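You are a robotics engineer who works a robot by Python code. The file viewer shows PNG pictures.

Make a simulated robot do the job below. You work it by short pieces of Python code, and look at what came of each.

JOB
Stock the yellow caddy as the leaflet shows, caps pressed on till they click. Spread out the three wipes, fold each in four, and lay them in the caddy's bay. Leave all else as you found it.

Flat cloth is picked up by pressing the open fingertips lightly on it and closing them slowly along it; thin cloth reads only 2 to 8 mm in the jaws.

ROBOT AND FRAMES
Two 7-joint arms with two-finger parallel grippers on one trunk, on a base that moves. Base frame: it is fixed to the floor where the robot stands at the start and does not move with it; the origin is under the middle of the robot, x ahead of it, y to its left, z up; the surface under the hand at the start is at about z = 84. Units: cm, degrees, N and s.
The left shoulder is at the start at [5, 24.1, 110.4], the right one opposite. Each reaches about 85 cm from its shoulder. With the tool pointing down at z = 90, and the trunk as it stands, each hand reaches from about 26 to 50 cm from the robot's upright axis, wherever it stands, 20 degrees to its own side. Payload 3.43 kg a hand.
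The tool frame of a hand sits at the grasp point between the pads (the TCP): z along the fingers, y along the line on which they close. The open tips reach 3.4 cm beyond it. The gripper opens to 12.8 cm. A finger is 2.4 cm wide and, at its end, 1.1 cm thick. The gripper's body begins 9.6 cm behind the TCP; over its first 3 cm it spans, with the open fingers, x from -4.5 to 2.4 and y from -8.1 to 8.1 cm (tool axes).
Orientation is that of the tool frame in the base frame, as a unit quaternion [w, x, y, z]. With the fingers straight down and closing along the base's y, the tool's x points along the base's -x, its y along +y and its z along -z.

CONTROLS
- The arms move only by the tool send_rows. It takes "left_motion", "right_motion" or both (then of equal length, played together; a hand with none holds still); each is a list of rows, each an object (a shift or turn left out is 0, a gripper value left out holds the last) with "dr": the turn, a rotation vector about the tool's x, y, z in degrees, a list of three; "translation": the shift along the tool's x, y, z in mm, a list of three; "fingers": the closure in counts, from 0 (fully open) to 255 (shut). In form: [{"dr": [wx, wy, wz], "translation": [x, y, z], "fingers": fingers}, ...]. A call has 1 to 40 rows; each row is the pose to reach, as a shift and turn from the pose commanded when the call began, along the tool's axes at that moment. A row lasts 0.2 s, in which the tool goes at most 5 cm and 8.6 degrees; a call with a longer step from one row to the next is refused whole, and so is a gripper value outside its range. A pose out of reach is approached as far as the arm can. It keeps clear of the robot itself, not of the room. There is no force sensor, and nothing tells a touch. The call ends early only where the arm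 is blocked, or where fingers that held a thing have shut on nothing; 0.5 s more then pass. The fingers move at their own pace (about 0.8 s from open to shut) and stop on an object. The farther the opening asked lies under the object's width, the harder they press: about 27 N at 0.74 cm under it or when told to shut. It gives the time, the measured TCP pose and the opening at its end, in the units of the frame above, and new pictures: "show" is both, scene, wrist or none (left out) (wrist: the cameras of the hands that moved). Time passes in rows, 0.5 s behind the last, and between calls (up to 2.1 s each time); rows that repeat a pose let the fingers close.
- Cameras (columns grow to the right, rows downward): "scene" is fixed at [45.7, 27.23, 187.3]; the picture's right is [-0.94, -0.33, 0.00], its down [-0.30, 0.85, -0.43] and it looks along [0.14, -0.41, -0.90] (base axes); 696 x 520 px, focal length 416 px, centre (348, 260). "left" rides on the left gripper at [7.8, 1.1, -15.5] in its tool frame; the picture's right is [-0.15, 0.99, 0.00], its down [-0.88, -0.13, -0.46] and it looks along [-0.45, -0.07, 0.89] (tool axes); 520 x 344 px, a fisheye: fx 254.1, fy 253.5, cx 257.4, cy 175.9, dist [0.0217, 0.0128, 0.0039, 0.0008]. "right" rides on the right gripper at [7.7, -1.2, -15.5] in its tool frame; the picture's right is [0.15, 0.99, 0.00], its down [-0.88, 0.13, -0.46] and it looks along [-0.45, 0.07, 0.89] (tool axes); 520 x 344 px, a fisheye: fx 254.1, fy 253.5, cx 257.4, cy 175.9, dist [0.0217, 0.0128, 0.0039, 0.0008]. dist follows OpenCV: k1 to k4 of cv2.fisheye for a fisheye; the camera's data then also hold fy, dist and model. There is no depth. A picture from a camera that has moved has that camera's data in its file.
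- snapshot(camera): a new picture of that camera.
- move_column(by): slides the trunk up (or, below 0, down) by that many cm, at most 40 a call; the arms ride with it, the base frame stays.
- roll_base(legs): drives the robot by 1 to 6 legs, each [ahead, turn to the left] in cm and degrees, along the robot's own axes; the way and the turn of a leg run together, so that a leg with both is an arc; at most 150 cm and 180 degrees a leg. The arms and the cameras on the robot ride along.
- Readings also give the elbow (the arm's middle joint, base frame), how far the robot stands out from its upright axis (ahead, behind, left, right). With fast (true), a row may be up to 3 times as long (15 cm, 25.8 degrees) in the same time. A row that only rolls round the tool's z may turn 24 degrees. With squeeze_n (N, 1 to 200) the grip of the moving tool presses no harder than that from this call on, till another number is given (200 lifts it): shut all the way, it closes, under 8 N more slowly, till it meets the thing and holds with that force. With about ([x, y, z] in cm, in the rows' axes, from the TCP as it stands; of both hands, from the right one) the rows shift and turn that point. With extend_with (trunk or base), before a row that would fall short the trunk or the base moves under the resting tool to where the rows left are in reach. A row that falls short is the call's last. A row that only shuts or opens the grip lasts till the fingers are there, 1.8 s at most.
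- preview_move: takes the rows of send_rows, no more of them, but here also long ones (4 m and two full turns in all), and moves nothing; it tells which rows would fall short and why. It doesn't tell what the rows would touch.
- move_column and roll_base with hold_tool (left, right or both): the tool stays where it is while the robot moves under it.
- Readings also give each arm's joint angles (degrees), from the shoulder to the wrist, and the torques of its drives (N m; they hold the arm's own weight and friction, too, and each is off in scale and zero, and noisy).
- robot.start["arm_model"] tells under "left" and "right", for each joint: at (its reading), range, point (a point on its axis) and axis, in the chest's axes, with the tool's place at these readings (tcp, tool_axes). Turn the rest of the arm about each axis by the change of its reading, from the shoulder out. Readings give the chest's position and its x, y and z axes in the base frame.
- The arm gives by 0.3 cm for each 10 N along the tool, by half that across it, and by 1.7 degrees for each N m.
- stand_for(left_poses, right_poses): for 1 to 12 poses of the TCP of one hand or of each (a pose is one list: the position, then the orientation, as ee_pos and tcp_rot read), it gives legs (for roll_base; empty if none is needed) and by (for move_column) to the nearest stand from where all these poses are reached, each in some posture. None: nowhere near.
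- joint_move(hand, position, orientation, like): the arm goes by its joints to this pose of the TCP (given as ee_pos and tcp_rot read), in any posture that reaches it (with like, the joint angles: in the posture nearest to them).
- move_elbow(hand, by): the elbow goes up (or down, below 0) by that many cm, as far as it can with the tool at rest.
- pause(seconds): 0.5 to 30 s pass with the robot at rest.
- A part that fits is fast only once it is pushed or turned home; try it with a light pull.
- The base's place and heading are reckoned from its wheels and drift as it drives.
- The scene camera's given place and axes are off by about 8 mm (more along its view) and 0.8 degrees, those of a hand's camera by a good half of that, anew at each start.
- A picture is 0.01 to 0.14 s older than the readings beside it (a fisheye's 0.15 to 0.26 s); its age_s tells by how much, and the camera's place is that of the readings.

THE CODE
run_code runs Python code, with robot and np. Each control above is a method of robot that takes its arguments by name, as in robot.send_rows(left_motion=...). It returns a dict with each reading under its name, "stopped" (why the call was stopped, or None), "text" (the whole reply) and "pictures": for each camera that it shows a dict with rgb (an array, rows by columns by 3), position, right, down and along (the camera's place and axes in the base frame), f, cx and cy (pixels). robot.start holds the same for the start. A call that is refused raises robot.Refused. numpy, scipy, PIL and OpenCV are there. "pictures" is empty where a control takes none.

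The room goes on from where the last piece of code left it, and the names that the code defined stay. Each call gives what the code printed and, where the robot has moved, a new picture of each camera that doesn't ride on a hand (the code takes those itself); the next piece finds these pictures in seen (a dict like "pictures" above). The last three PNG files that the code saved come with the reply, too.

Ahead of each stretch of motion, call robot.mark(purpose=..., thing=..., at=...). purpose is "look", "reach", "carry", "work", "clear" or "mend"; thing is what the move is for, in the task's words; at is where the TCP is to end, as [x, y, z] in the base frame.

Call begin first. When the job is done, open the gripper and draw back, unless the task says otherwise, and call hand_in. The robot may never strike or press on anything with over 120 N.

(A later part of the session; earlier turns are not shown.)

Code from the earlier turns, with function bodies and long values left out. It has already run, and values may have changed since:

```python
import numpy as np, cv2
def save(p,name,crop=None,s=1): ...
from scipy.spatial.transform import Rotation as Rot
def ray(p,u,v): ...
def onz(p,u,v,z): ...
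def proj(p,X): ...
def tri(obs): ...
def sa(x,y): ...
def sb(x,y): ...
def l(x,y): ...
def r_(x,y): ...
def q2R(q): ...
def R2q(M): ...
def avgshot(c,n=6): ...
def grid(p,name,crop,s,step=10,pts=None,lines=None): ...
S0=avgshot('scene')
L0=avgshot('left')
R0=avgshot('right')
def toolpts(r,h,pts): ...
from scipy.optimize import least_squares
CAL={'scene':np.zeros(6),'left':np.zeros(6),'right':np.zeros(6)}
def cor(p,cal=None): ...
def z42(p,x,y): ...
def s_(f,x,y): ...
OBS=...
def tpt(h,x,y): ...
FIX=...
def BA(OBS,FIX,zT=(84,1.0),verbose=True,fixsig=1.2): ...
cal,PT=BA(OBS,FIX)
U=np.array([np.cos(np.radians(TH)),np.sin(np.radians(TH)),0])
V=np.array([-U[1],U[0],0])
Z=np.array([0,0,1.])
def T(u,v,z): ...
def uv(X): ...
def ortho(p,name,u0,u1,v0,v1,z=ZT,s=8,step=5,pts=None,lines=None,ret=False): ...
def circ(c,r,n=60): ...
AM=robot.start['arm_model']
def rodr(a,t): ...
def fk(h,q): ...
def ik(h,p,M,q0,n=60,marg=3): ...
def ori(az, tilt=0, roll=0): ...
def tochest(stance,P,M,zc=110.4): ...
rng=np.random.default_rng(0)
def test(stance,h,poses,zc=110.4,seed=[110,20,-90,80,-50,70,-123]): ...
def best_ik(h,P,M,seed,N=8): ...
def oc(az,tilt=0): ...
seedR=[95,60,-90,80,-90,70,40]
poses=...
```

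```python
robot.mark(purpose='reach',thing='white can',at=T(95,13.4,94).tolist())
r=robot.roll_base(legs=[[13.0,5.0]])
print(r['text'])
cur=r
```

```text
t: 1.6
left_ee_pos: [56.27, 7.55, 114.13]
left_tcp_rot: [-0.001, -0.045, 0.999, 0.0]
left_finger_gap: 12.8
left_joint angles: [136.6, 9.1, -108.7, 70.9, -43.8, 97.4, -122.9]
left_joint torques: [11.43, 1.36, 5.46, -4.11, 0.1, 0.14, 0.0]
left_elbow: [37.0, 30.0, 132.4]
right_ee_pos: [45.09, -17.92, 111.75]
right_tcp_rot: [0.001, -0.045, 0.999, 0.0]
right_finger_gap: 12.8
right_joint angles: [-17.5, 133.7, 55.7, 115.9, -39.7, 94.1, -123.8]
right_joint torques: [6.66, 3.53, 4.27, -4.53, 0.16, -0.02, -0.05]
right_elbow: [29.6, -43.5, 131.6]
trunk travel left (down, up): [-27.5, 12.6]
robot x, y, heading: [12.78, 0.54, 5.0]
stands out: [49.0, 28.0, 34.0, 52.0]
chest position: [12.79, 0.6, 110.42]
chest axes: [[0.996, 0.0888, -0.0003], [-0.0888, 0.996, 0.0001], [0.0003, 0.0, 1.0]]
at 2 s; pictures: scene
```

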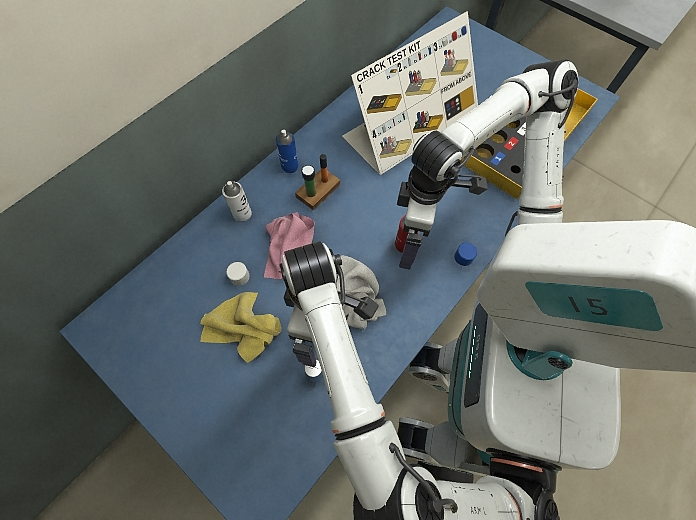

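```python
from scipy.spatial.transform import Slerp
from scipy.ndimage import gaussian_filter1d
CMD={};FING={'left':0,'right':0}
def meas(h,r=None):
    r=r or cur;return np.array(r[h+'_ee_pos'],float),q2R(r[h+'_tcp_rot'])
def sync(*hs):
    for h in (hs or ('left','right')): CMD[h]=meas(h)
sync()
def cnt(gap): return int(round(np.clip(255*(1-gap/12.8),0,255)))
def shot(c,n=4):
    p=avgshot(c,n);p['cam']=c
    if c!='scene': p['tool']=meas(c)
    return p
def densify(h,wps,vmax=4.0,wmax=7.5,blend=2.0,N=None,ease=True):
    # wps: (P,M[,gap[,speed]]) ; gives per-row poses on a rounded path
    P0,M0=CMD[h];Ps=[P0];Ms=[M0];G=[FING[h]];sp=[]
    for w in wps:
        Ps.append(np.array(w[0],float) if w[0] is not None else Ps[-1]);Ms.append(w[1] if len(w)>1 and w[1] is not None else Ms[-1])
        G.append(cnt(w[2]) if len(w)>2 and w[2] is not None else G[-1]);sp.append(w[3] if len(w)>3 else vmax)
    dur=[max(np.linalg.norm(Ps[i+1]-Ps[i])/sp[i],np.degrees(Rot.from_matrix(Ms[i].T@Ms[i+1]).magnitude())/wmax,0.3) for i in range(len(wps))]
    t=np.concatenate([[0],np.cumsum(dur)]);dt=.05;sg=blend*.3;pad=2.2*sg
    tt=np.arange(-pad,t[-1]+pad+dt,dt);tc=np.clip(tt,0,t[-1])
    X=np.stack([np.interp(tc,t,np.array(Ps)[:,k]) for k in range(3)],1)
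    Q=Slerp(t,Rot.from_matrix(np.array(Ms)))(tc).as_quat()
    for i in range(1,len(Q)):
        if Q[i]@Q[i-1]<0:Q[i]*=-1
    g=np.interp(tc,t,G)
    if sg>0: X=gaussian_filter1d(X,sg/dt,axis=0,mode='nearest',truncate=2.2);Q=gaussian_filter1d(Q,sg/dt,axis=0,mode='nearest',truncate=2.2)
    a,b=int(pad*.45/dt),len(tt)-1-int(pad*.3/dt)
    n=N or max(1,int(np.ceil((b-a)*dt)));idx=np.linspace(a,b,n+1)[1:].round().astype(int)
    out=[(X[i],Rot.from_quat(Q[i]).as_matrix(),int(round(g[i]))) for i in idx]
    out[-1]=(Ps[-1],Ms[-1],G[-1]);return out
def torows(h,seq,base=None):
    P0,M0=base or CMD[h]
    return [{'translation':(10*M0.T@(P-P0)).round(2).tolist(),'dr':np.degrees(Rot.from_matrix(M0.T@M).as_rotvec()).round(3).tolist(),'fingers':int(g)} for P,M,g in seq]
def status(r):
    print('t',r['t'],'stopped',r['stopped'])
    for h in('left','right'):
        P,M=meas(h,r);print(' ',h,uv(P),'err',uv(P-CMD[h][0]),'%.1fdeg'%np.degrees(Rot.from_matrix(M.T@CMD[h][1]).magnitude()),'gap',r[h+'_finger_gap'],np.round(r[h+'_joint angles']))
def play(seqs,quiet=False,**kw):
    global cur
    n=max(len(s) for s in seqs.values())
    seqs={h:list(s)+[s[-1]]*(n-len(s)) for h,s in seqs.items()}
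    for i in range(0,n,40):
        r=robot.send_rows(**{h+'_motion':torows(h,s[i:i+40]) for h,s in seqs.items()},**kw);cur=r
        for h,s in seqs.items():
            e=s[i:i+40][-1];CMD[h]=(e[0],e[1]);FING[h]=e[2]
        if r['stopped']:
            status(r);print(r['text']);sync(*seqs);raise RuntimeError('stopped: '+str(r['stopped']))
    if not quiet: status(r)
    return r
def go(h,*wps,vmax=4.0,wmax=7.5,blend=2.0,quiet=False,**kw): return play({h:densify(h,wps,vmax,wmax,blend)},quiet,**kw)
def grip(h,gap,**kw):
    hs=[h] if isinstance(h,str) else h
    return play({k:[(CMD[k][0],CMD[k][1],cnt(gap))] for k in hs},**kw)
def prev(seqs):
    n=max(len(s) for s in seqs.values());seqs={h:list(s)+[s[-1]]*(n-len(s)) for h,s in seqs.items()}
    k=int(np.ceil(n/40));idx=list(range(n-1,-1,-k))[::-1]
    r=robot.preview_move(**{h+'_motion':torows(h,[s[i] for i in idx]) for h,s in seqs.items()});print(n,'rows:',r['text'][:700]);return r
def mark(p,th,P): robot.mark(purpose=p,thing=th,at=[round(float(x),1) for x in P])
L1=shot('left');R1=shot('right');S1=shot('scene')
save(L1,'a.png',None,2.6);save(R1,'b.png',None,2.6)
print(uv(meas('left')[0]),uv(meas('right')[0]),uv(np.array(cur['chest position'])))
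sq=densify('left',[(T(24,50,112),ori(45,0))])
prev({'left':sq})
```

```text
[ 49.38  28.02 114.13] [ 48.52   0.22 111.75] [ 11.64   5.33 110.42]
11 rows: every row is in reach
at 2 s; pictures: scene, a.png, b.png
```

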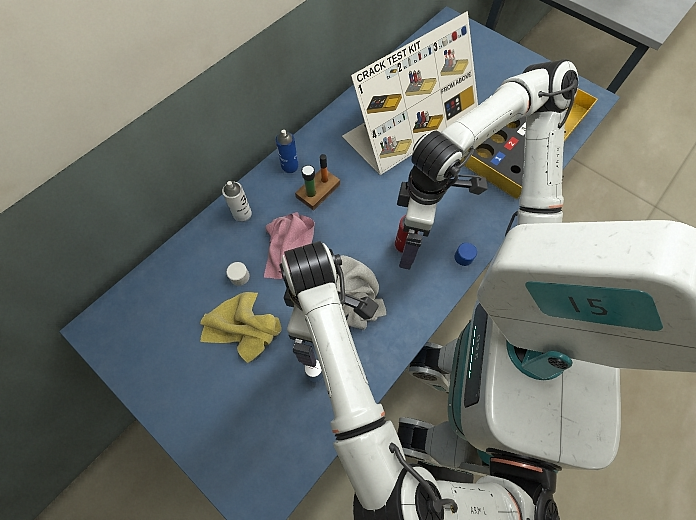

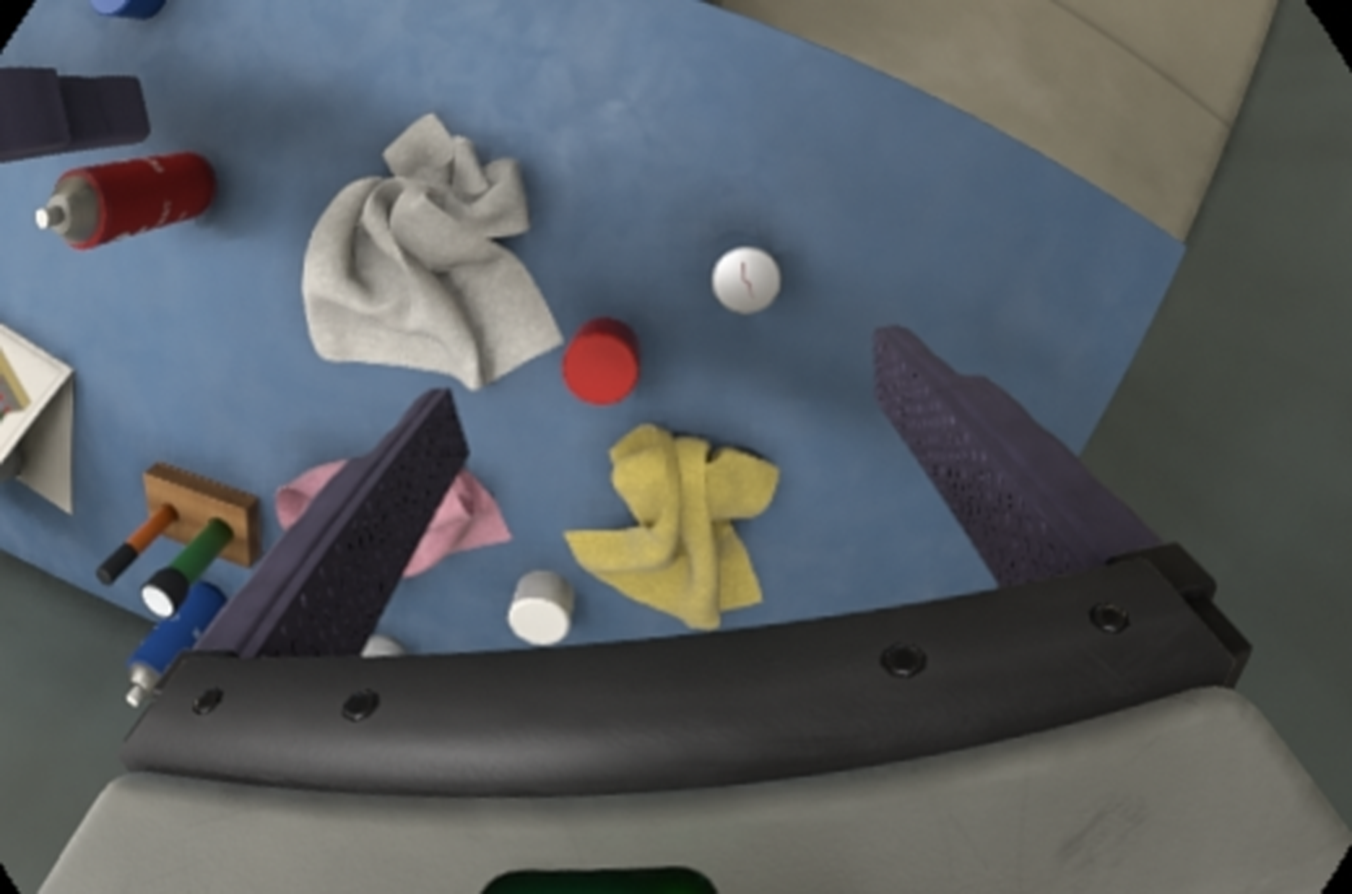

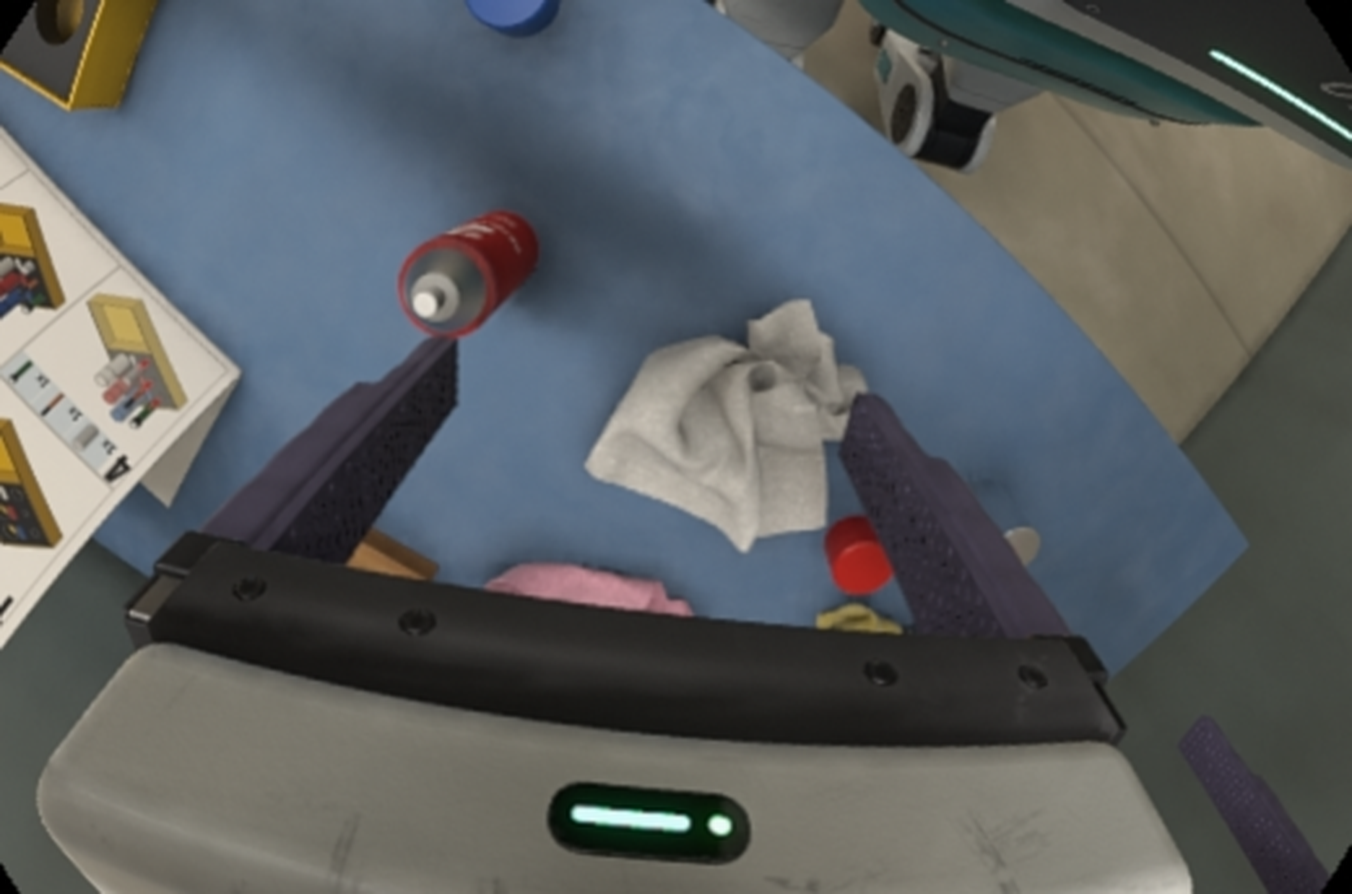

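```python
OFF={0:np.zeros(3),1:np.zeros(3)};STN=1;PIV={0:np.zeros(3),1:np.array([12.78,.54,0])}
for p in (S0,L0,R0,S1):p['st']=0
L1['st']=R1['st']=1
def offRT(k,off=None):
    o=(off or OFF)[k];Rz=rodr([0,0,1],np.radians(o[2]));return Rz,PIV[k]-Rz@PIV[k]+np.array([o[0],o[1],0])
def cor(p,cal=None,off=None):
    c=(cal or CAL)[p['cam']]
    A=np.array([p['right'],p['down'],p['along']]).T
    U_,_,Vt=np.linalg.svd(A);A=U_@Vt
    B=A@Rot.from_rotvec(np.radians(c[:3])).as_matrix();pos=np.array(p['position'])+A@c[3:]
    if p['cam']!='scene':
        Rz,t=offRT(p['st'],off);B=Rz@B;pos=Rz@pos+t
    q=dict(p);q['position']=pos;q['right'],q['down'],q['along']=B.T
    return q
def rawmeas(h,r=None):
    r=r or cur;return np.array(r[h+'_ee_pos'],float),q2R(r[h+'_tcp_rot'])
def meas(h,r=None):
    P,M=rawmeas(h,r);Rz,t=offRT(STN);return Rz@P+t,Rz@M
def tobase(P,M):
    Rz,t=offRT(STN);return Rz.T@(P-t),Rz.T@M
def setoff(off):
    raw={h:tobase(*CMD[h]) for h in CMD};OFF.update(off);Rz,t=offRT(STN)
    for h in CMD: CMD[h]=(Rz@raw[h][0]+t,Rz@raw[h][1])
def shot(c,n=4):
    p=avgshot(c,n);p['cam']=c;p['st']=STN
    if c!='scene': p['tool']=rawmeas(c)
    return p
def BA(OBS,FIX,zT=(84,.5),verbose=True,fixsig=1.2,show=None):
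    names=list(OBS);tags=sorted({t for o,t in OBS.values() if t});ks=[k for k in OFF if k]
    X0=[tri([(cor(p),u,v) for p,u,v in OBS[n][0]])[0] for n in names]
    x0=np.concatenate([CAL['scene'],CAL['left'],CAL['right'],*[OFF[k] for k in ks],[np.mean([X0[i][2] for i,n in enumerate(names) if OBS[n][1]==t]) for t in tags],np.ravel(X0)])
    a=18+3*len(ks)
    def un(x): return {'scene':x[:6],'left':x[6:12],'right':x[12:18]},{0:np.zeros(3),**{k:x[18+3*i:21+3*i] for i,k in enumerate(ks)}},dict(zip(tags,x[a:a+len(tags)])),x[a+len(tags):].reshape(-1,3)
    grp={}
    for i,n in enumerate(names):
        for p,u,v in OBS[n][0]: g=grp.setdefault(id(p),[p,[],[]]);g[1].append(i);g[2].append((u,v))
    def res(x):
        cal,off,zt,X=un(x)
        r=[x[:3]/.8,x[3:6]/[.8,.8,1.4],x[6:9]/.5,x[9:12]/[.45,.45,.8],x[12:15]/.5,x[15:18]/[.45,.45,.8],x[18:a]/1.0,[(zt['T']-zT[0])/zT[1]]]
        C={k:cor(g[0],cal,off) for k,g in grp.items()}
        for k,g in grp.items(): r.append(((proj(C[k],X[g[1]])-np.squeeze(g[2]))/.5).ravel())
        r.append([(X[i][2]-zt[OBS[n][1]])/.1 for i,n in enumerate(names) if OBS[n][1]])
        for Xi,(p,u,v) in FIX: r.append((proj(C[id(p)],Xi)-[u,v])/fixsig)
        return np.concatenate(r)
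    s=least_squares(res,x0,loss='soft_l1',f_scale=2,max_nfev=30);cal,off,zt,X=un(s.x)
    if verbose:
        print(cal,off,{k:round(float(v),2) for k,v in zt.items()},'cost',s.cost)
        for n,Xi in zip(names,X):
            e=[(proj(cor(p,cal,off),Xi)-[u,v]).round(1).tolist() for p,u,v in OBS[n][0]]
            if show is None or n in show or np.abs(e).max()>1.2: print(n,uv(Xi),e)
    CAL.update(cal);setoff(off);PT.update(dict(zip(names,X)))
def add(n,o,tag=None):
    OBS.setdefault(n,([],tag))[0].append(o)
def px(p,x,y,s=2.6): return (p,x/s-.5,y/s-.5)
for n,(x,y) in dict(noz=(43,218),rcap=(601,369),jar=(746,280),gA=(563,343),gB=(433,113),gC=(384,154),leaf=(74,369),leaf2=(72,515),yel=(779,468)).items(): add(n,px(L1,x,y))
for n,(x,y) in dict(noz=(425,305),gA=(827,527),gB=(809,300),gC=(748,321),leaf=(241,374),leaf2=(168,507),tc=(1248,545),cadT=(71,109),cadB=(120,106)).items(): add(n,px(R1,x,y))
add('wcap',s_(sa,258,725),'cap');add('wcap',px(L1,539,620))
add('torch',(S0,307.4,169.6));add('torch',px(L1,157,601))
add('marker',(S0,322.4,156.2));add('marker',px(L1,104,576))
add('bnoz',(S0,282.9,130.7),'noz');add('bnoz',px(L1,133,699));OBS['noz']=(OBS['noz'][0],'noz')
add('yel2',s_(sa,351,822),'T');add('yel2',px(L1,564,532))
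add('yel3',s_(sa,93,1043),'T');add('yel3',px(L1,762,602))
add('pink',s_(sa,378,753),'T');add('pink',px(L1,512,538))
BA(OBS,FIX)
Sc=cor(S0);print('white',uv(onz(Sc,228.9,182.4,PT['noz'][2])))
```

```text
{'scene': array([-0.79,  0.68, -0.26,  0.94, -0.24,  0.9 ]), 'left': array([-0.24, -0.13, -0.24,  0.38,  0.15,  0.99]), 'right': array([-0.05,  0.03,  0.17,  0.41,  0.29, -0.42])} {0: array([0., 0., 0.]), 1: array([-0.02, -0.15,  0.02])} {'T': 84.02, 'cap': 87.58, 'foam': 88.01, 'noz': 99.02} cost 18.584844039891443
noz [53.96 -9.3  99.04] [[0.0, -0.7], [0.3, 0.1], [-0.0, -0.0], [-0.0, 0.0], [0.2, -0.2]]
bcap [ 39.23 -17.34  87.59] [[0.1, 0.5], [-0.0, 0.1], [-0.2, 0.0]]
rcap [57.9  26.   87.57] [[-0.0, 0.1], [0.1, 0.1], [-0.2, -0.0]]
jar [48.53 32.34 91.33] [[-0.0, 0.0], [-0.1, 0.1], [0.1, -0.1]]
gA [58.08 22.89 84.04] [[-0.3, -0.1], [0.1, 0.1], [0.1, -0.4], [-0.2, -0.0]]
gB [44.93  9.71 84.04] [[0.2, -0.1], [0.1, -0.1], [-0.2, -0.2], [-0.3, 0.3]]
gC [48.46  7.16 84.54] [[-0.2, -0.4], [-0.3, 0.1], [0.1, 0.2], [0.3, 0.1]]
leaf [ 73.75 -23.44  84.03] [[-0.1, -0.2], [0.5, 0.3], [-0.3, 0.1], [0.1, -0.6]]
leaf2 [ 92.31 -26.95  84.01] [[0.1, -0.3], [0.1, -0.2], [-0.2, -0.4], [0.1, 0.5]]
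yel [62.43 41.26 84.52] [[0.3, 0.2], [-0.2, -0.3], [0.1, 0.6]]
tc [32.71 66.25 84.01] [[-0.2, 0.1], [0.2, 0.1], [0.1, -0.2]]
cadT [ 60.13 -43.49  88.65] [[0.2, -0.1], [0.5, -0.1], [-0.3, 0.1]]
cadB [ 59.78 -42.84  84.04] [[-0.3, 0.1], [-0.1, -0.2], [0.0, 0.1]]
h1 [ 54.21 -48.53  88.  ] [[0.2, 0.2], [-0.1, 0.2]]
h2 [ 54.21 -56.    88.01] [[0.1, 0.0], [0.0, 0.0]]
l1 [ 49.74 -48.58  88.02] [[-0.4, -0.0], [-0.1, -0.2]]
l2 [ 49.81 -56.22  88.01] [[-0.2, 0.1], [-0.1, -0.1]]
wcap [80.75 27.02 87.58] [[-0.0, 0.2], [-0.2, 0.1]]
torch [83.97 -3.88 96.6 ] [[0.0, -0.0], [0.0, 0.0]]
marker [84.15 -9.92 96.34] [[0.0, -0.0], [0.0, 0.0]]
bnoz [96.37 -7.62 98.99] [[0.0, 0.2], [-0.2, 0.2]]
yel2 [73.86 27.05 84.01] [[0.3, 0.2], [-0.0, 0.3]]
yel3 [75.29 45.37 84.02] [[-0.1, -0.4], [0.3, -0.2]]
pink [75.89 23.01 84.02] [[0.0, 0.1], [-0.0, 0.1]]
white [94.65 13.41 99.04]
at 2 s; pictures: none, as the robot has not moved
```

```python
def chestRT(r=None):
    r=r or cur;Rz,t=offRT(STN);return Rz@np.array(r['chest axes']).T,Rz@np.array(r['chest position'])+t
def w2c(P,M): Rc_,t=chestRT();return Rc_.T@(P-t),Rc_.T@M
def c2w(P): Rc_,t=chestRT();return np.array(P)@Rc_.T+t
Pw=T(85,10,110);Mw=oc(20,35)
qw,e,ps,mg=best_ik('right',*w2c(Pw,Mw),[109,30,-89,51,-100,78,28]);print(qw,e)
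q0=np.array(cur['right_joint angles'])
for s in np.linspace(0,1,11):
    P,M,ps,ax=fk('right',q0+(qw-q0)*s);print(uv(c2w(P)),'elbow',uv(c2w(ps[3])),'wrist',uv(c2w(ps[5])))
print('leaflet top',[tri([(Sc,330+108/5-.5,375/5-.5),(cor(L0),36/2.5,769/2.5)])[0]@np.array([U,V,Z]).T])
```

```text
[116.29  36.82 -99.39  68.44 -94.64  76.22  39.02] 0.0010869596793786512
[ 48.54   0.09 111.74] elbow [ 43.78 -29.38 131.64] wrist [ 48.54   0.08 135.34]
[ 55.16  -4.47 114.31] elbow [ 40.99 -34.96 128.67] wrist [ 53.04  -8.84 137.41]
[ 60.6   -9.79 114.89] elbow [ 39.44 -39.04 124.07] wrist [ 56.66 -17.88 136.71]
[ 65.16 -13.87 113.06] elbow [ 39.53 -41.26 118.7 ] wrist [ 60.13 -24.93 133.29]
[ 69.23 -15.12 109.53] elbow [ 41.29 -41.47 113.58] wrist [ 63.99 -28.39 128.33]
[ 72.86 -12.99 105.63] elbow [ 44.42 -39.79 109.68] wrist [ 68.15 -27.61 123.55]
[ 75.86  -8.11 102.61] elbow [ 48.3  -36.57 107.76] wrist [ 71.97 -23.06 120.46]
[ 78.16  -1.93 101.17] elbow [ 52.13 -32.28 108.21] wrist [ 74.58 -15.98 119.79]
[ 80.08   3.91 101.59] elbow [ 55.07 -27.5  111.  ] wrist [ 75.44  -7.99 121.43]
[ 82.27   8.12 104.25] elbow [ 56.43 -22.76 115.71] wrist [ 74.52  -0.54 124.79]
[ 84.99  10.   110.  ] elbow [ 55.71 -18.5  121.63] wrist [ 72.28   5.37 129.34]
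leaflet top [array([ 88.35, -26.07, 110.11])]
at 2 s; pictures: none, as the robot has not moved
```

```python
Pw=T(72,6,116);Mw=oc(20,30)
qw,e,ps,mg=best_ik('right',*w2c(Pw,Mw),[116,40,-89,70,-100,78,35]);print(qw,e)
lo=999
for s in np.linspace(0,1,11):
    P,M,ps,ax=fk('right',q0+(qw-q0)*s);print(uv(c2w(P)),'wrist',uv(c2w(ps[5])));lo=min(lo,c2w(P)[2])
assert lo>105 and e<.1
mark('clear','left hand',T(24,50,112))
go('left',(T(24,50,112),ori(45,0)))
def jmove(h,P,M,like=None):
    global cur
    Pb,Mb=tobase(P,M);kw={} if like is None else {'like':[float(x) for x in like]}
    cur=robot.joint_move(hand=h,position=Pb.tolist(),orientation=R2q(Mb),**kw);CMD[h]=(P,M);status(cur)
mark('reach','white can',Pw)
jmove('right',Pw,Mw,qw)
R2=shot('right');save(R2,'a.png',None,2.6)
```

```text
[ 135.44   45.08 -105.15   91.11  -81.63   88.37   50.41] 0.001660791349298265
[ 48.54   0.09 111.74] wrist [ 48.54   0.08 135.34]
[ 53.56  -4.93 114.04] wrist [ 51.63  -8.36 137.31]
[ 57.23  -9.79 114.63] wrist [ 53.97 -16.62 136.99]
[ 60.14 -12.92 113.46] wrist [ 56.34 -22.87 134.51]
[ 62.74 -13.33 111.32] wrist [ 59.19 -25.8  131.03]
[ 65.04 -10.92 109.33] wrist [ 62.33 -25.   128.07]
[ 66.8   -6.5  108.28] wrist [ 65.   -20.99 126.82]
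[ 67.94  -1.36 108.37] wrist [ 66.32 -14.94 127.6 ]
[ 68.79   3.12 109.51] wrist [ 65.84  -8.31 129.95]
[ 70.02   5.83 111.83] wrist [ 63.79  -2.36 133.07]
[ 71.99   6.   116.  ] wrist [ 60.91   1.97 136.44]
t 4.3 stopped None
  left [ 24.01  50.02 111.92] err [ 0.01  0.02 -0.08] 0.3deg gap 12.8 [ 158.   68. -119.  111.  -55.  114. -117.]
  right [ 48.6    0.1  111.77] err [0.04 0.01 0.02] 0.0deg gap 12.8 [ -17.  134.   56.  116.  -40.   94. -124.]
t 9.8 stopped None
  left [ 24.03  50.03 111.97] err [ 0.03  0.03 -0.03] 0.3deg gap 12.8 [ 157.   68. -118.  111.  -55.  114. -117.]
  right [ 72.04   5.99 116.01] err [ 0.04 -0.01  0.01] 0.3deg gap 12.8 [ 135.   45. -104.   91.  -82.   89.   51.]
at 10 s; pictures: scene, a.png
```

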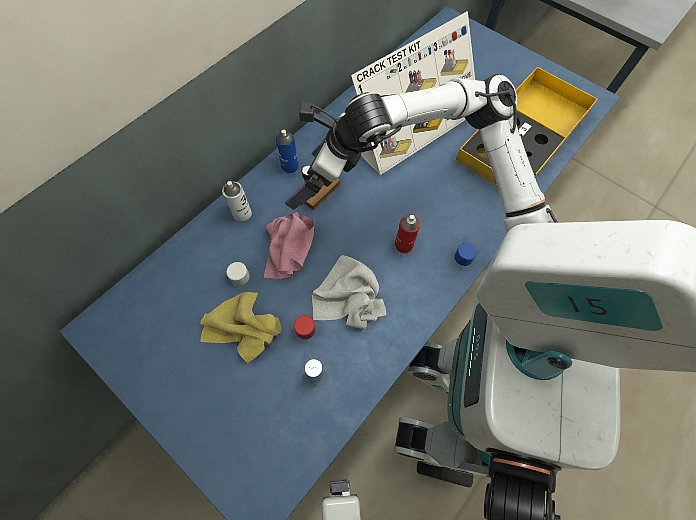

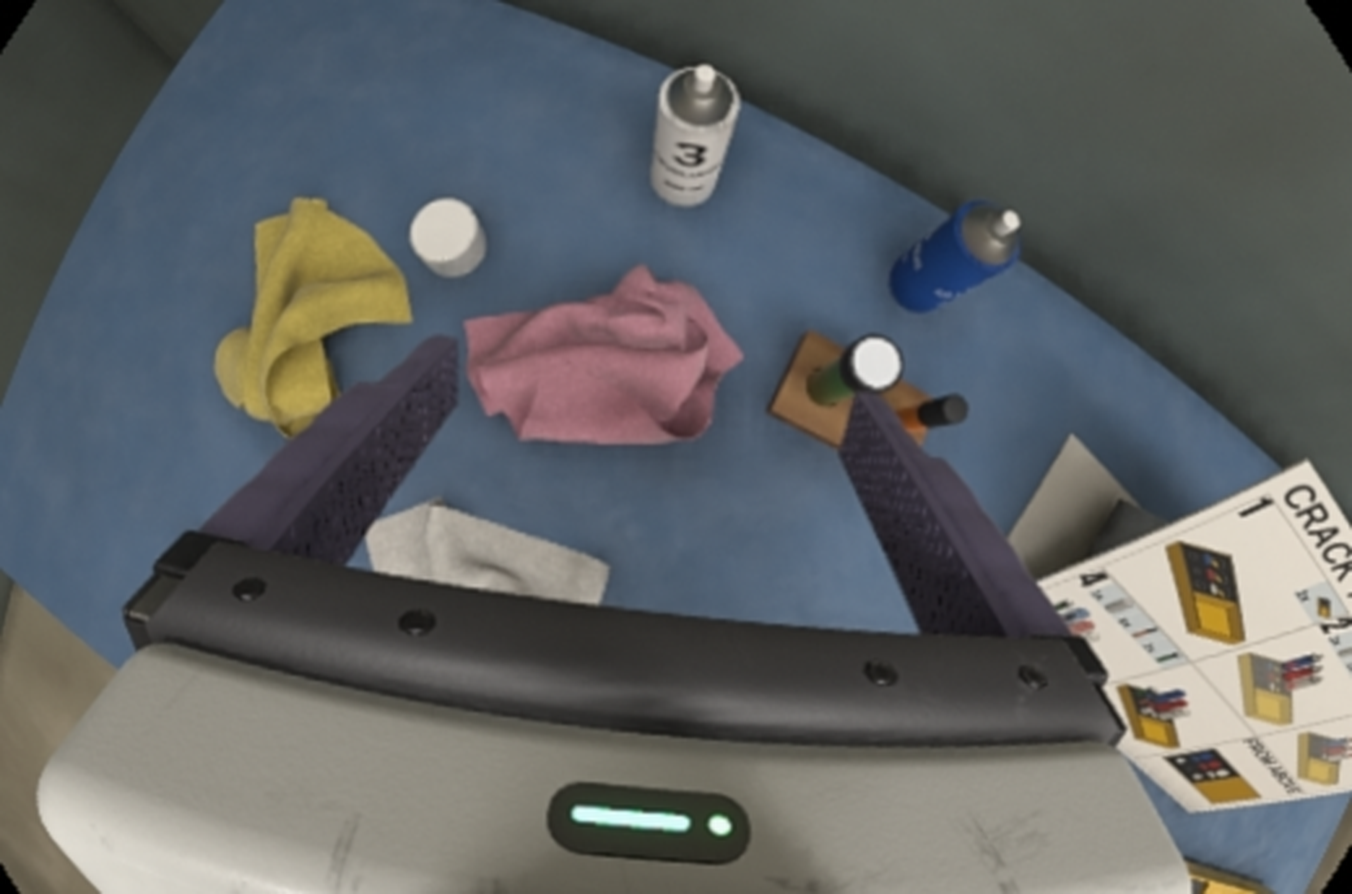

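```python
for n,(x,y) in dict(wcap=(442,230),torch=(875,362),marker=(954,408),bnoz=(1010,218),yel2=(411,322),yel3=(255,223),pink=(465,321),leaf2=(1073,434)).items(): add(n,px(R2,x,y))
add('wnoz',(S0,228.9,182.4),'noz');add('wnoz',px(R2,705,73))
BA(OBS,FIX,show=['wcap','torch','marker','bnoz','wnoz','noz','h1','h2','jar','rcap','bcap'])
Rc=cor(R2)
ls=[proj(Rc,circ([*PT[n][:2],z],2.55)) for n in('wnoz','bnoz') for z in (84,96.1)]
grid(R2,'a.png',(230,10,410,180),7,10,lines=ls)
S2=shot('scene');ortho(cor(S2),'b.png',34,64,-92,-40,z=88,s=26,step=2)
```

```text
{'scene': array([-0.72,  0.3 , -0.21,  1.41, -0.19,  0.73]), 'left': array([-0.63, -0.04, -0.35,  0.37,  0.04,  0.93]), 'right': array([-0.55, -0.02, -0.08,  0.44,  0.11, -0.35])} {0: array([0., 0., 0.]), 1: array([-0.01, -0.16,  0.01])} {'T': 84.11, 'cap': 87.63, 'foam': 88.24, 'noz': 99.14} cost 28.258899724166753
noz [54.08 -9.19 99.13] [[0.1, -0.6], [0.5, 0.0], [-0.0, -0.1], [-0.3, -0.1], [0.2, -0.0]]
bcap [ 39.45 -17.23  87.63] [[0.1, 0.4], [-0.1, 0.1], [-0.1, 0.0]]
rcap [58.09 26.11 87.63] [[0.0, 0.1], [0.1, -0.0], [-0.1, 0.1]]
jar [48.66 32.42 91.38] [[0.1, -0.0], [-0.3, 0.0], [0.3, -0.0]]
h1 [ 54.43 -48.19  88.22] [[0.2, 0.1], [-0.0, 0.2]]
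h2 [ 54.44 -55.6   88.24] [[0.1, -0.0], [0.1, 0.0]]
wcap [81.14 27.2  87.63] [[-0.4, 0.1], [-0.1, 0.3], [0.1, 0.5]]
torch [83.93 -3.6  96.99] [[0.2, 0.4], [-0.0, 0.1], [0.1, -0.1]]
marker [84.06 -9.57 96.76] [[0.2, 0.5], [-0.1, 0.1], [0.2, -0.2]]
bnoz [96.63 -7.52 99.14] [[0.1, 0.3], [-0.1, 0.0], [0.1, -0.1]]
wnoz [94.89 13.55 99.15] [[0.0, 0.3], [0.1, -0.1]]
at 10 s; pictures: a.png, b.png
```

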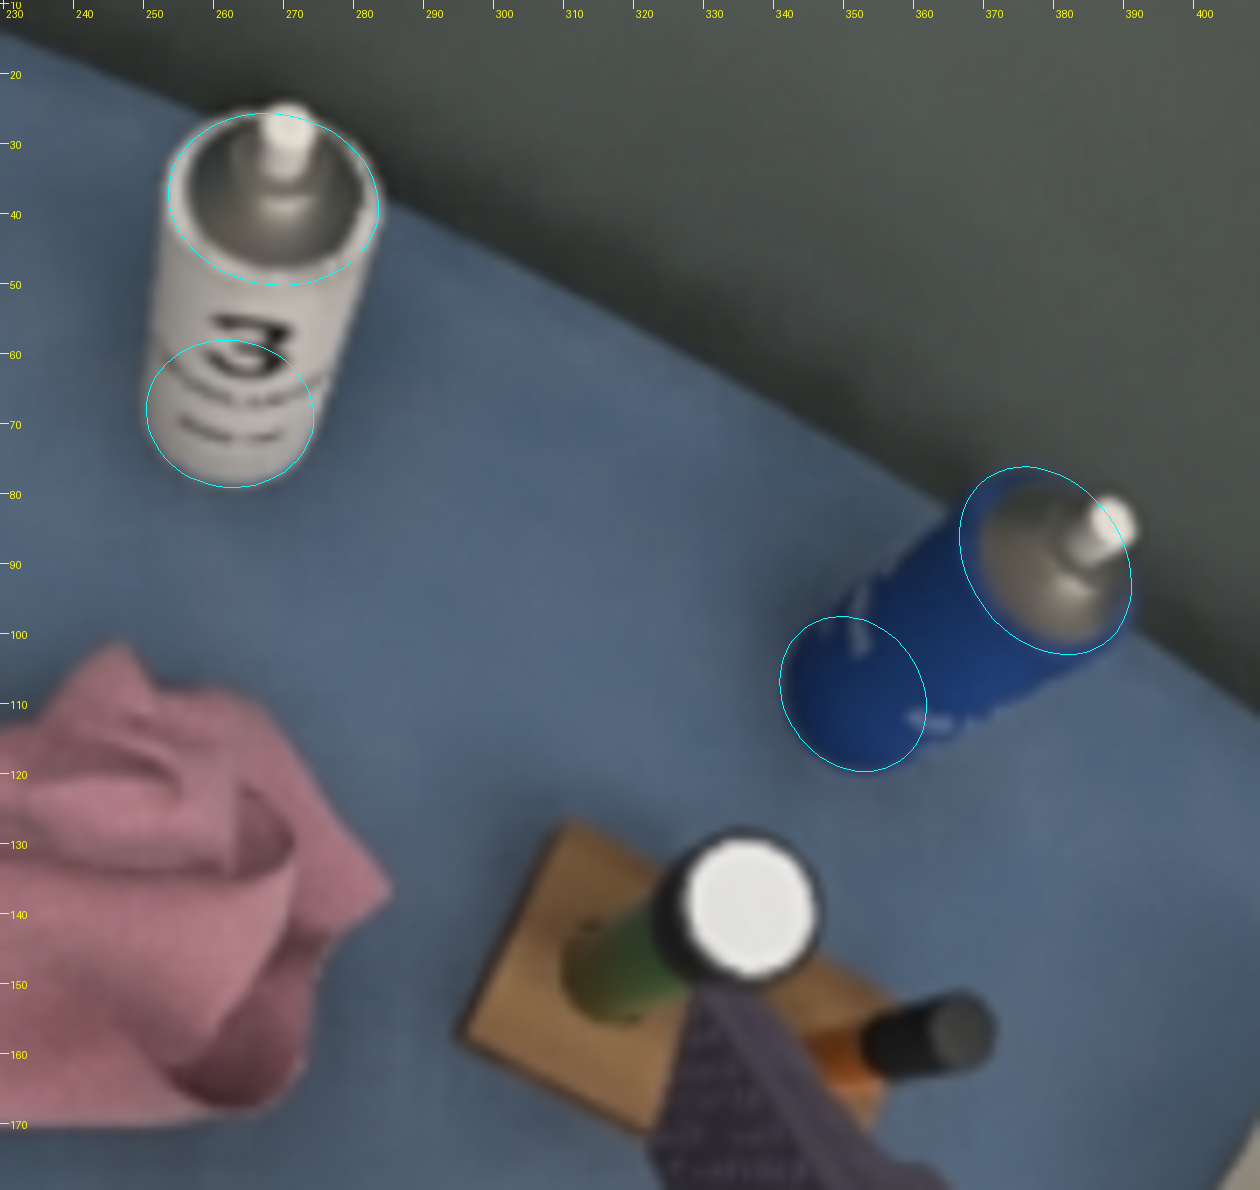

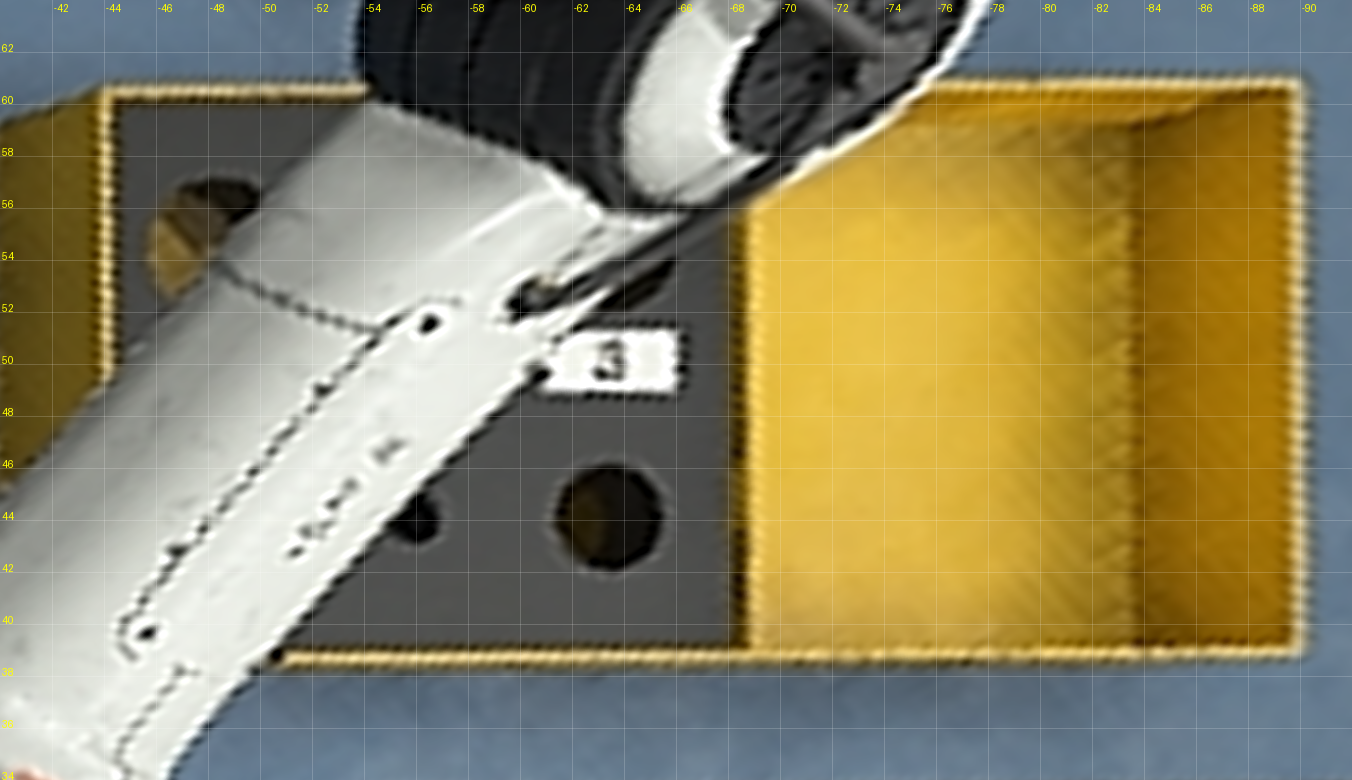

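```python
Mg=oc(20,35);Pg=np.array([*PT['wnoz'][:2],93.5])
w1=[(Pg-9*Mg[:,2],Mg,9),(Pg,Mg,9,2.5)]
M3=oc(-62,35)
w2=[(Pg+T(-1,-.5,7),Mg),(T(76,0,112),oc(0,35)),(T(58,-30,112),oc(-40,35)),(T(52,-52,106),M3),(T(54.4,-63.2,100),M3),(T(54.4,-63.2,94),M3)]
prev({'right':densify('right',w1+w2)})
mark('reach','white can',Pg)
go('right',*w1)
R3=shot('right');Rc=cor(R3)
ls=[proj(Rc,circ([*PT['wnoz'][:2],z],rr)) for z,rr in ((96.1,2.55),(99.1,.6))]
grid(R3,'a.png',(140,40,380,260),5,10,lines=ls)
```

```text
39 rows: right hand would fall short: row 25, 26, 27, 28, 29, 30, 31, 32, 33, 34, 35, 36, 37, 38, 39 (row 25: joint 1, 6 at its end (1 is at the shoulder); short by 2.6 cm and 3.0 degrees; another posture of the arm reaches the last pose; with extend_with the robot looks for a place from which the rows are in reach)
t 12.8 stopped None
  left [ 24.03  50.04 111.99] err [ 0.01  0.05 -0.01] 0.3deg gap 12.8 [ 157.   68. -118.  111.  -55.  114. -117.]
  right [94.9  13.6  93.52] err [0.   0.05 0.02] 0.1deg gap 9.1 [  96.   20. -105.   32.  -88.   55.   23.]
at 13 s; pictures: scene, a.png
```

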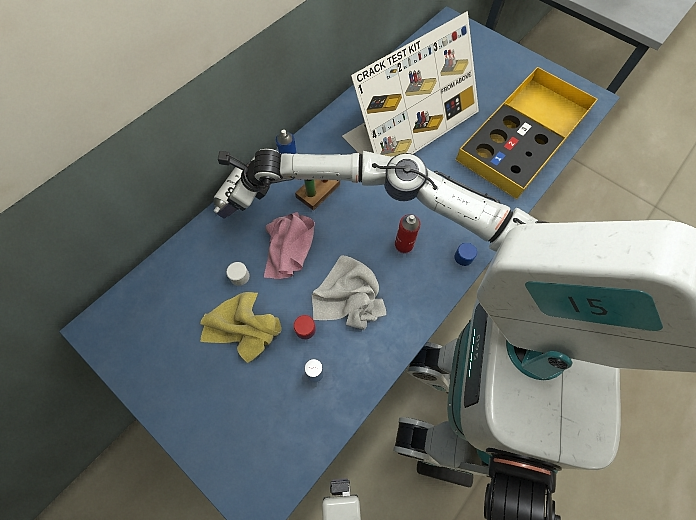

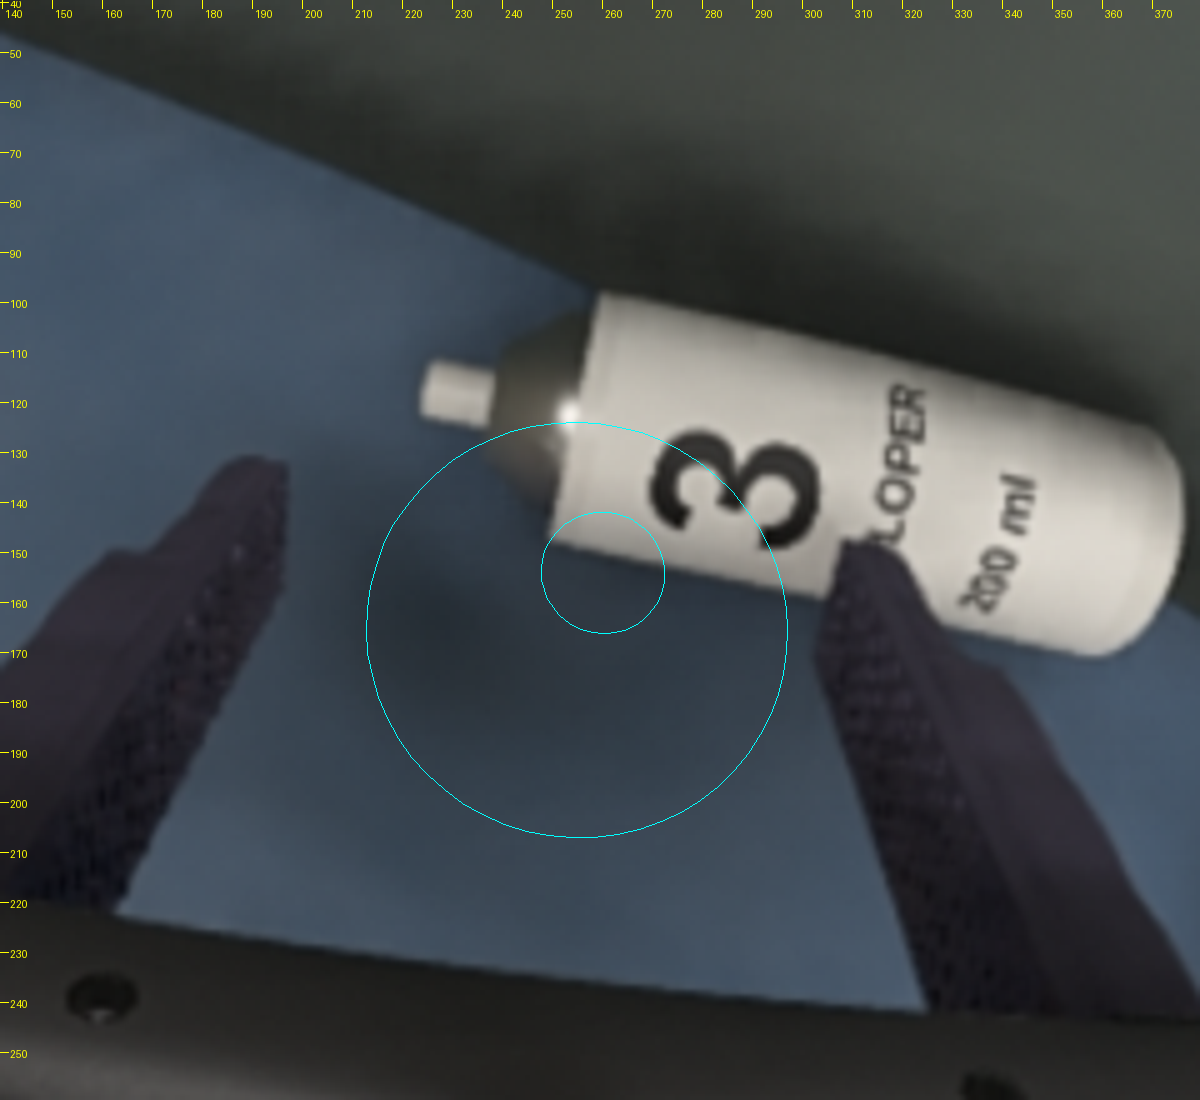

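```python
save(R3,'a.png',None,2.6)
S3=shot('scene');grid(S3,'b.png',(170,110,330,260),8,10)
print(cur['text'])
keep=CMD['right'];CMD['right']=(Pw,Mw);FING['right']=0
for P,M,g in densify('right',w1): print(uv(P),(M.T@(Pg-P)),g)
CMD['right']=keep;FING['right']=cnt(9)
ortho(Rc,'c.png',85,110,-5,25,z=86.6,s=40,step=2)
```

```text
t: 12.8
left_ee_pos: [41.0, 37.6, 111.99]
left_tcp_rot: [0.002, -0.2, 0.98, -0.001]
left_finger_gap: 12.8
left_joint angles: [156.8, 68.0, -117.7, 111.2, -54.8, 113.9, -117.1]
left_joint torques: [5.71, -8.34, 5.72, -2.59, 0.09, 0.1, 0.03]
left_elbow: [19.2, 53.6, 122.3]
right_ee_pos: [93.11, -22.69, 93.52]
right_tcp_rot: [0.005, 0.954, -0.015, 0.301]
right_finger_gap: 9.1
right_joint angles: [96.5, 19.8, -105.3, 32.4, -88.5, 55.3, 22.7]
right_joint torques: [18.33, 0.16, 3.8, -1.36, -0.15, -0.67, 0.0]
right_elbow: [50.3, -29.0, 113.3]
right joints allow a turn about the tool's z of: [150.0, -190.0]
trunk travel left (down, up): [-27.5, 12.6]
robot x, y, heading: [12.92, 0.76, 4.8]
stands out: [81.0, 28.0, 59.0, 39.0]
chest position: [12.8, 0.62, 110.44]
chest axes: [[0.996, 0.089, 0.0002], [-0.089, 0.996, -0.0001], [-0.0003, 0.0001, 1.0]]
[ 72.97   6.31 115.19] [ 9.    0.7  30.36] 2
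[ 75.37   7.08 113.18] [ 7.52  0.6  27.45] 14
[ 78.19   7.98 110.81] [ 5.87  0.48 23.97] 26
[ 81.02   8.89 108.44] [ 4.31  0.37 20.46] 38
[ 83.85   9.8  106.07] [ 2.85  0.25 16.9 ] 50
[ 86.82  10.75 103.57] [ 1.43  0.13 13.13] 62
[ 89.38  11.58 101.27] [0.37 0.04 9.72] 74
[91.12 12.18 99.2 ] [0.02 0.   6.97] 76
[92.42 12.65 97.25] [-0.    0.    4.58] 76
[93.69 13.11 95.33] [ 0.   -0.    2.23] 76
[94.63 13.46 93.89] [0.   0.   0.48] 76
[94.89 13.55 93.5 ] [0. 0. 0.] 76
at 13 s; pictures: a.png, b.png, c.png
```

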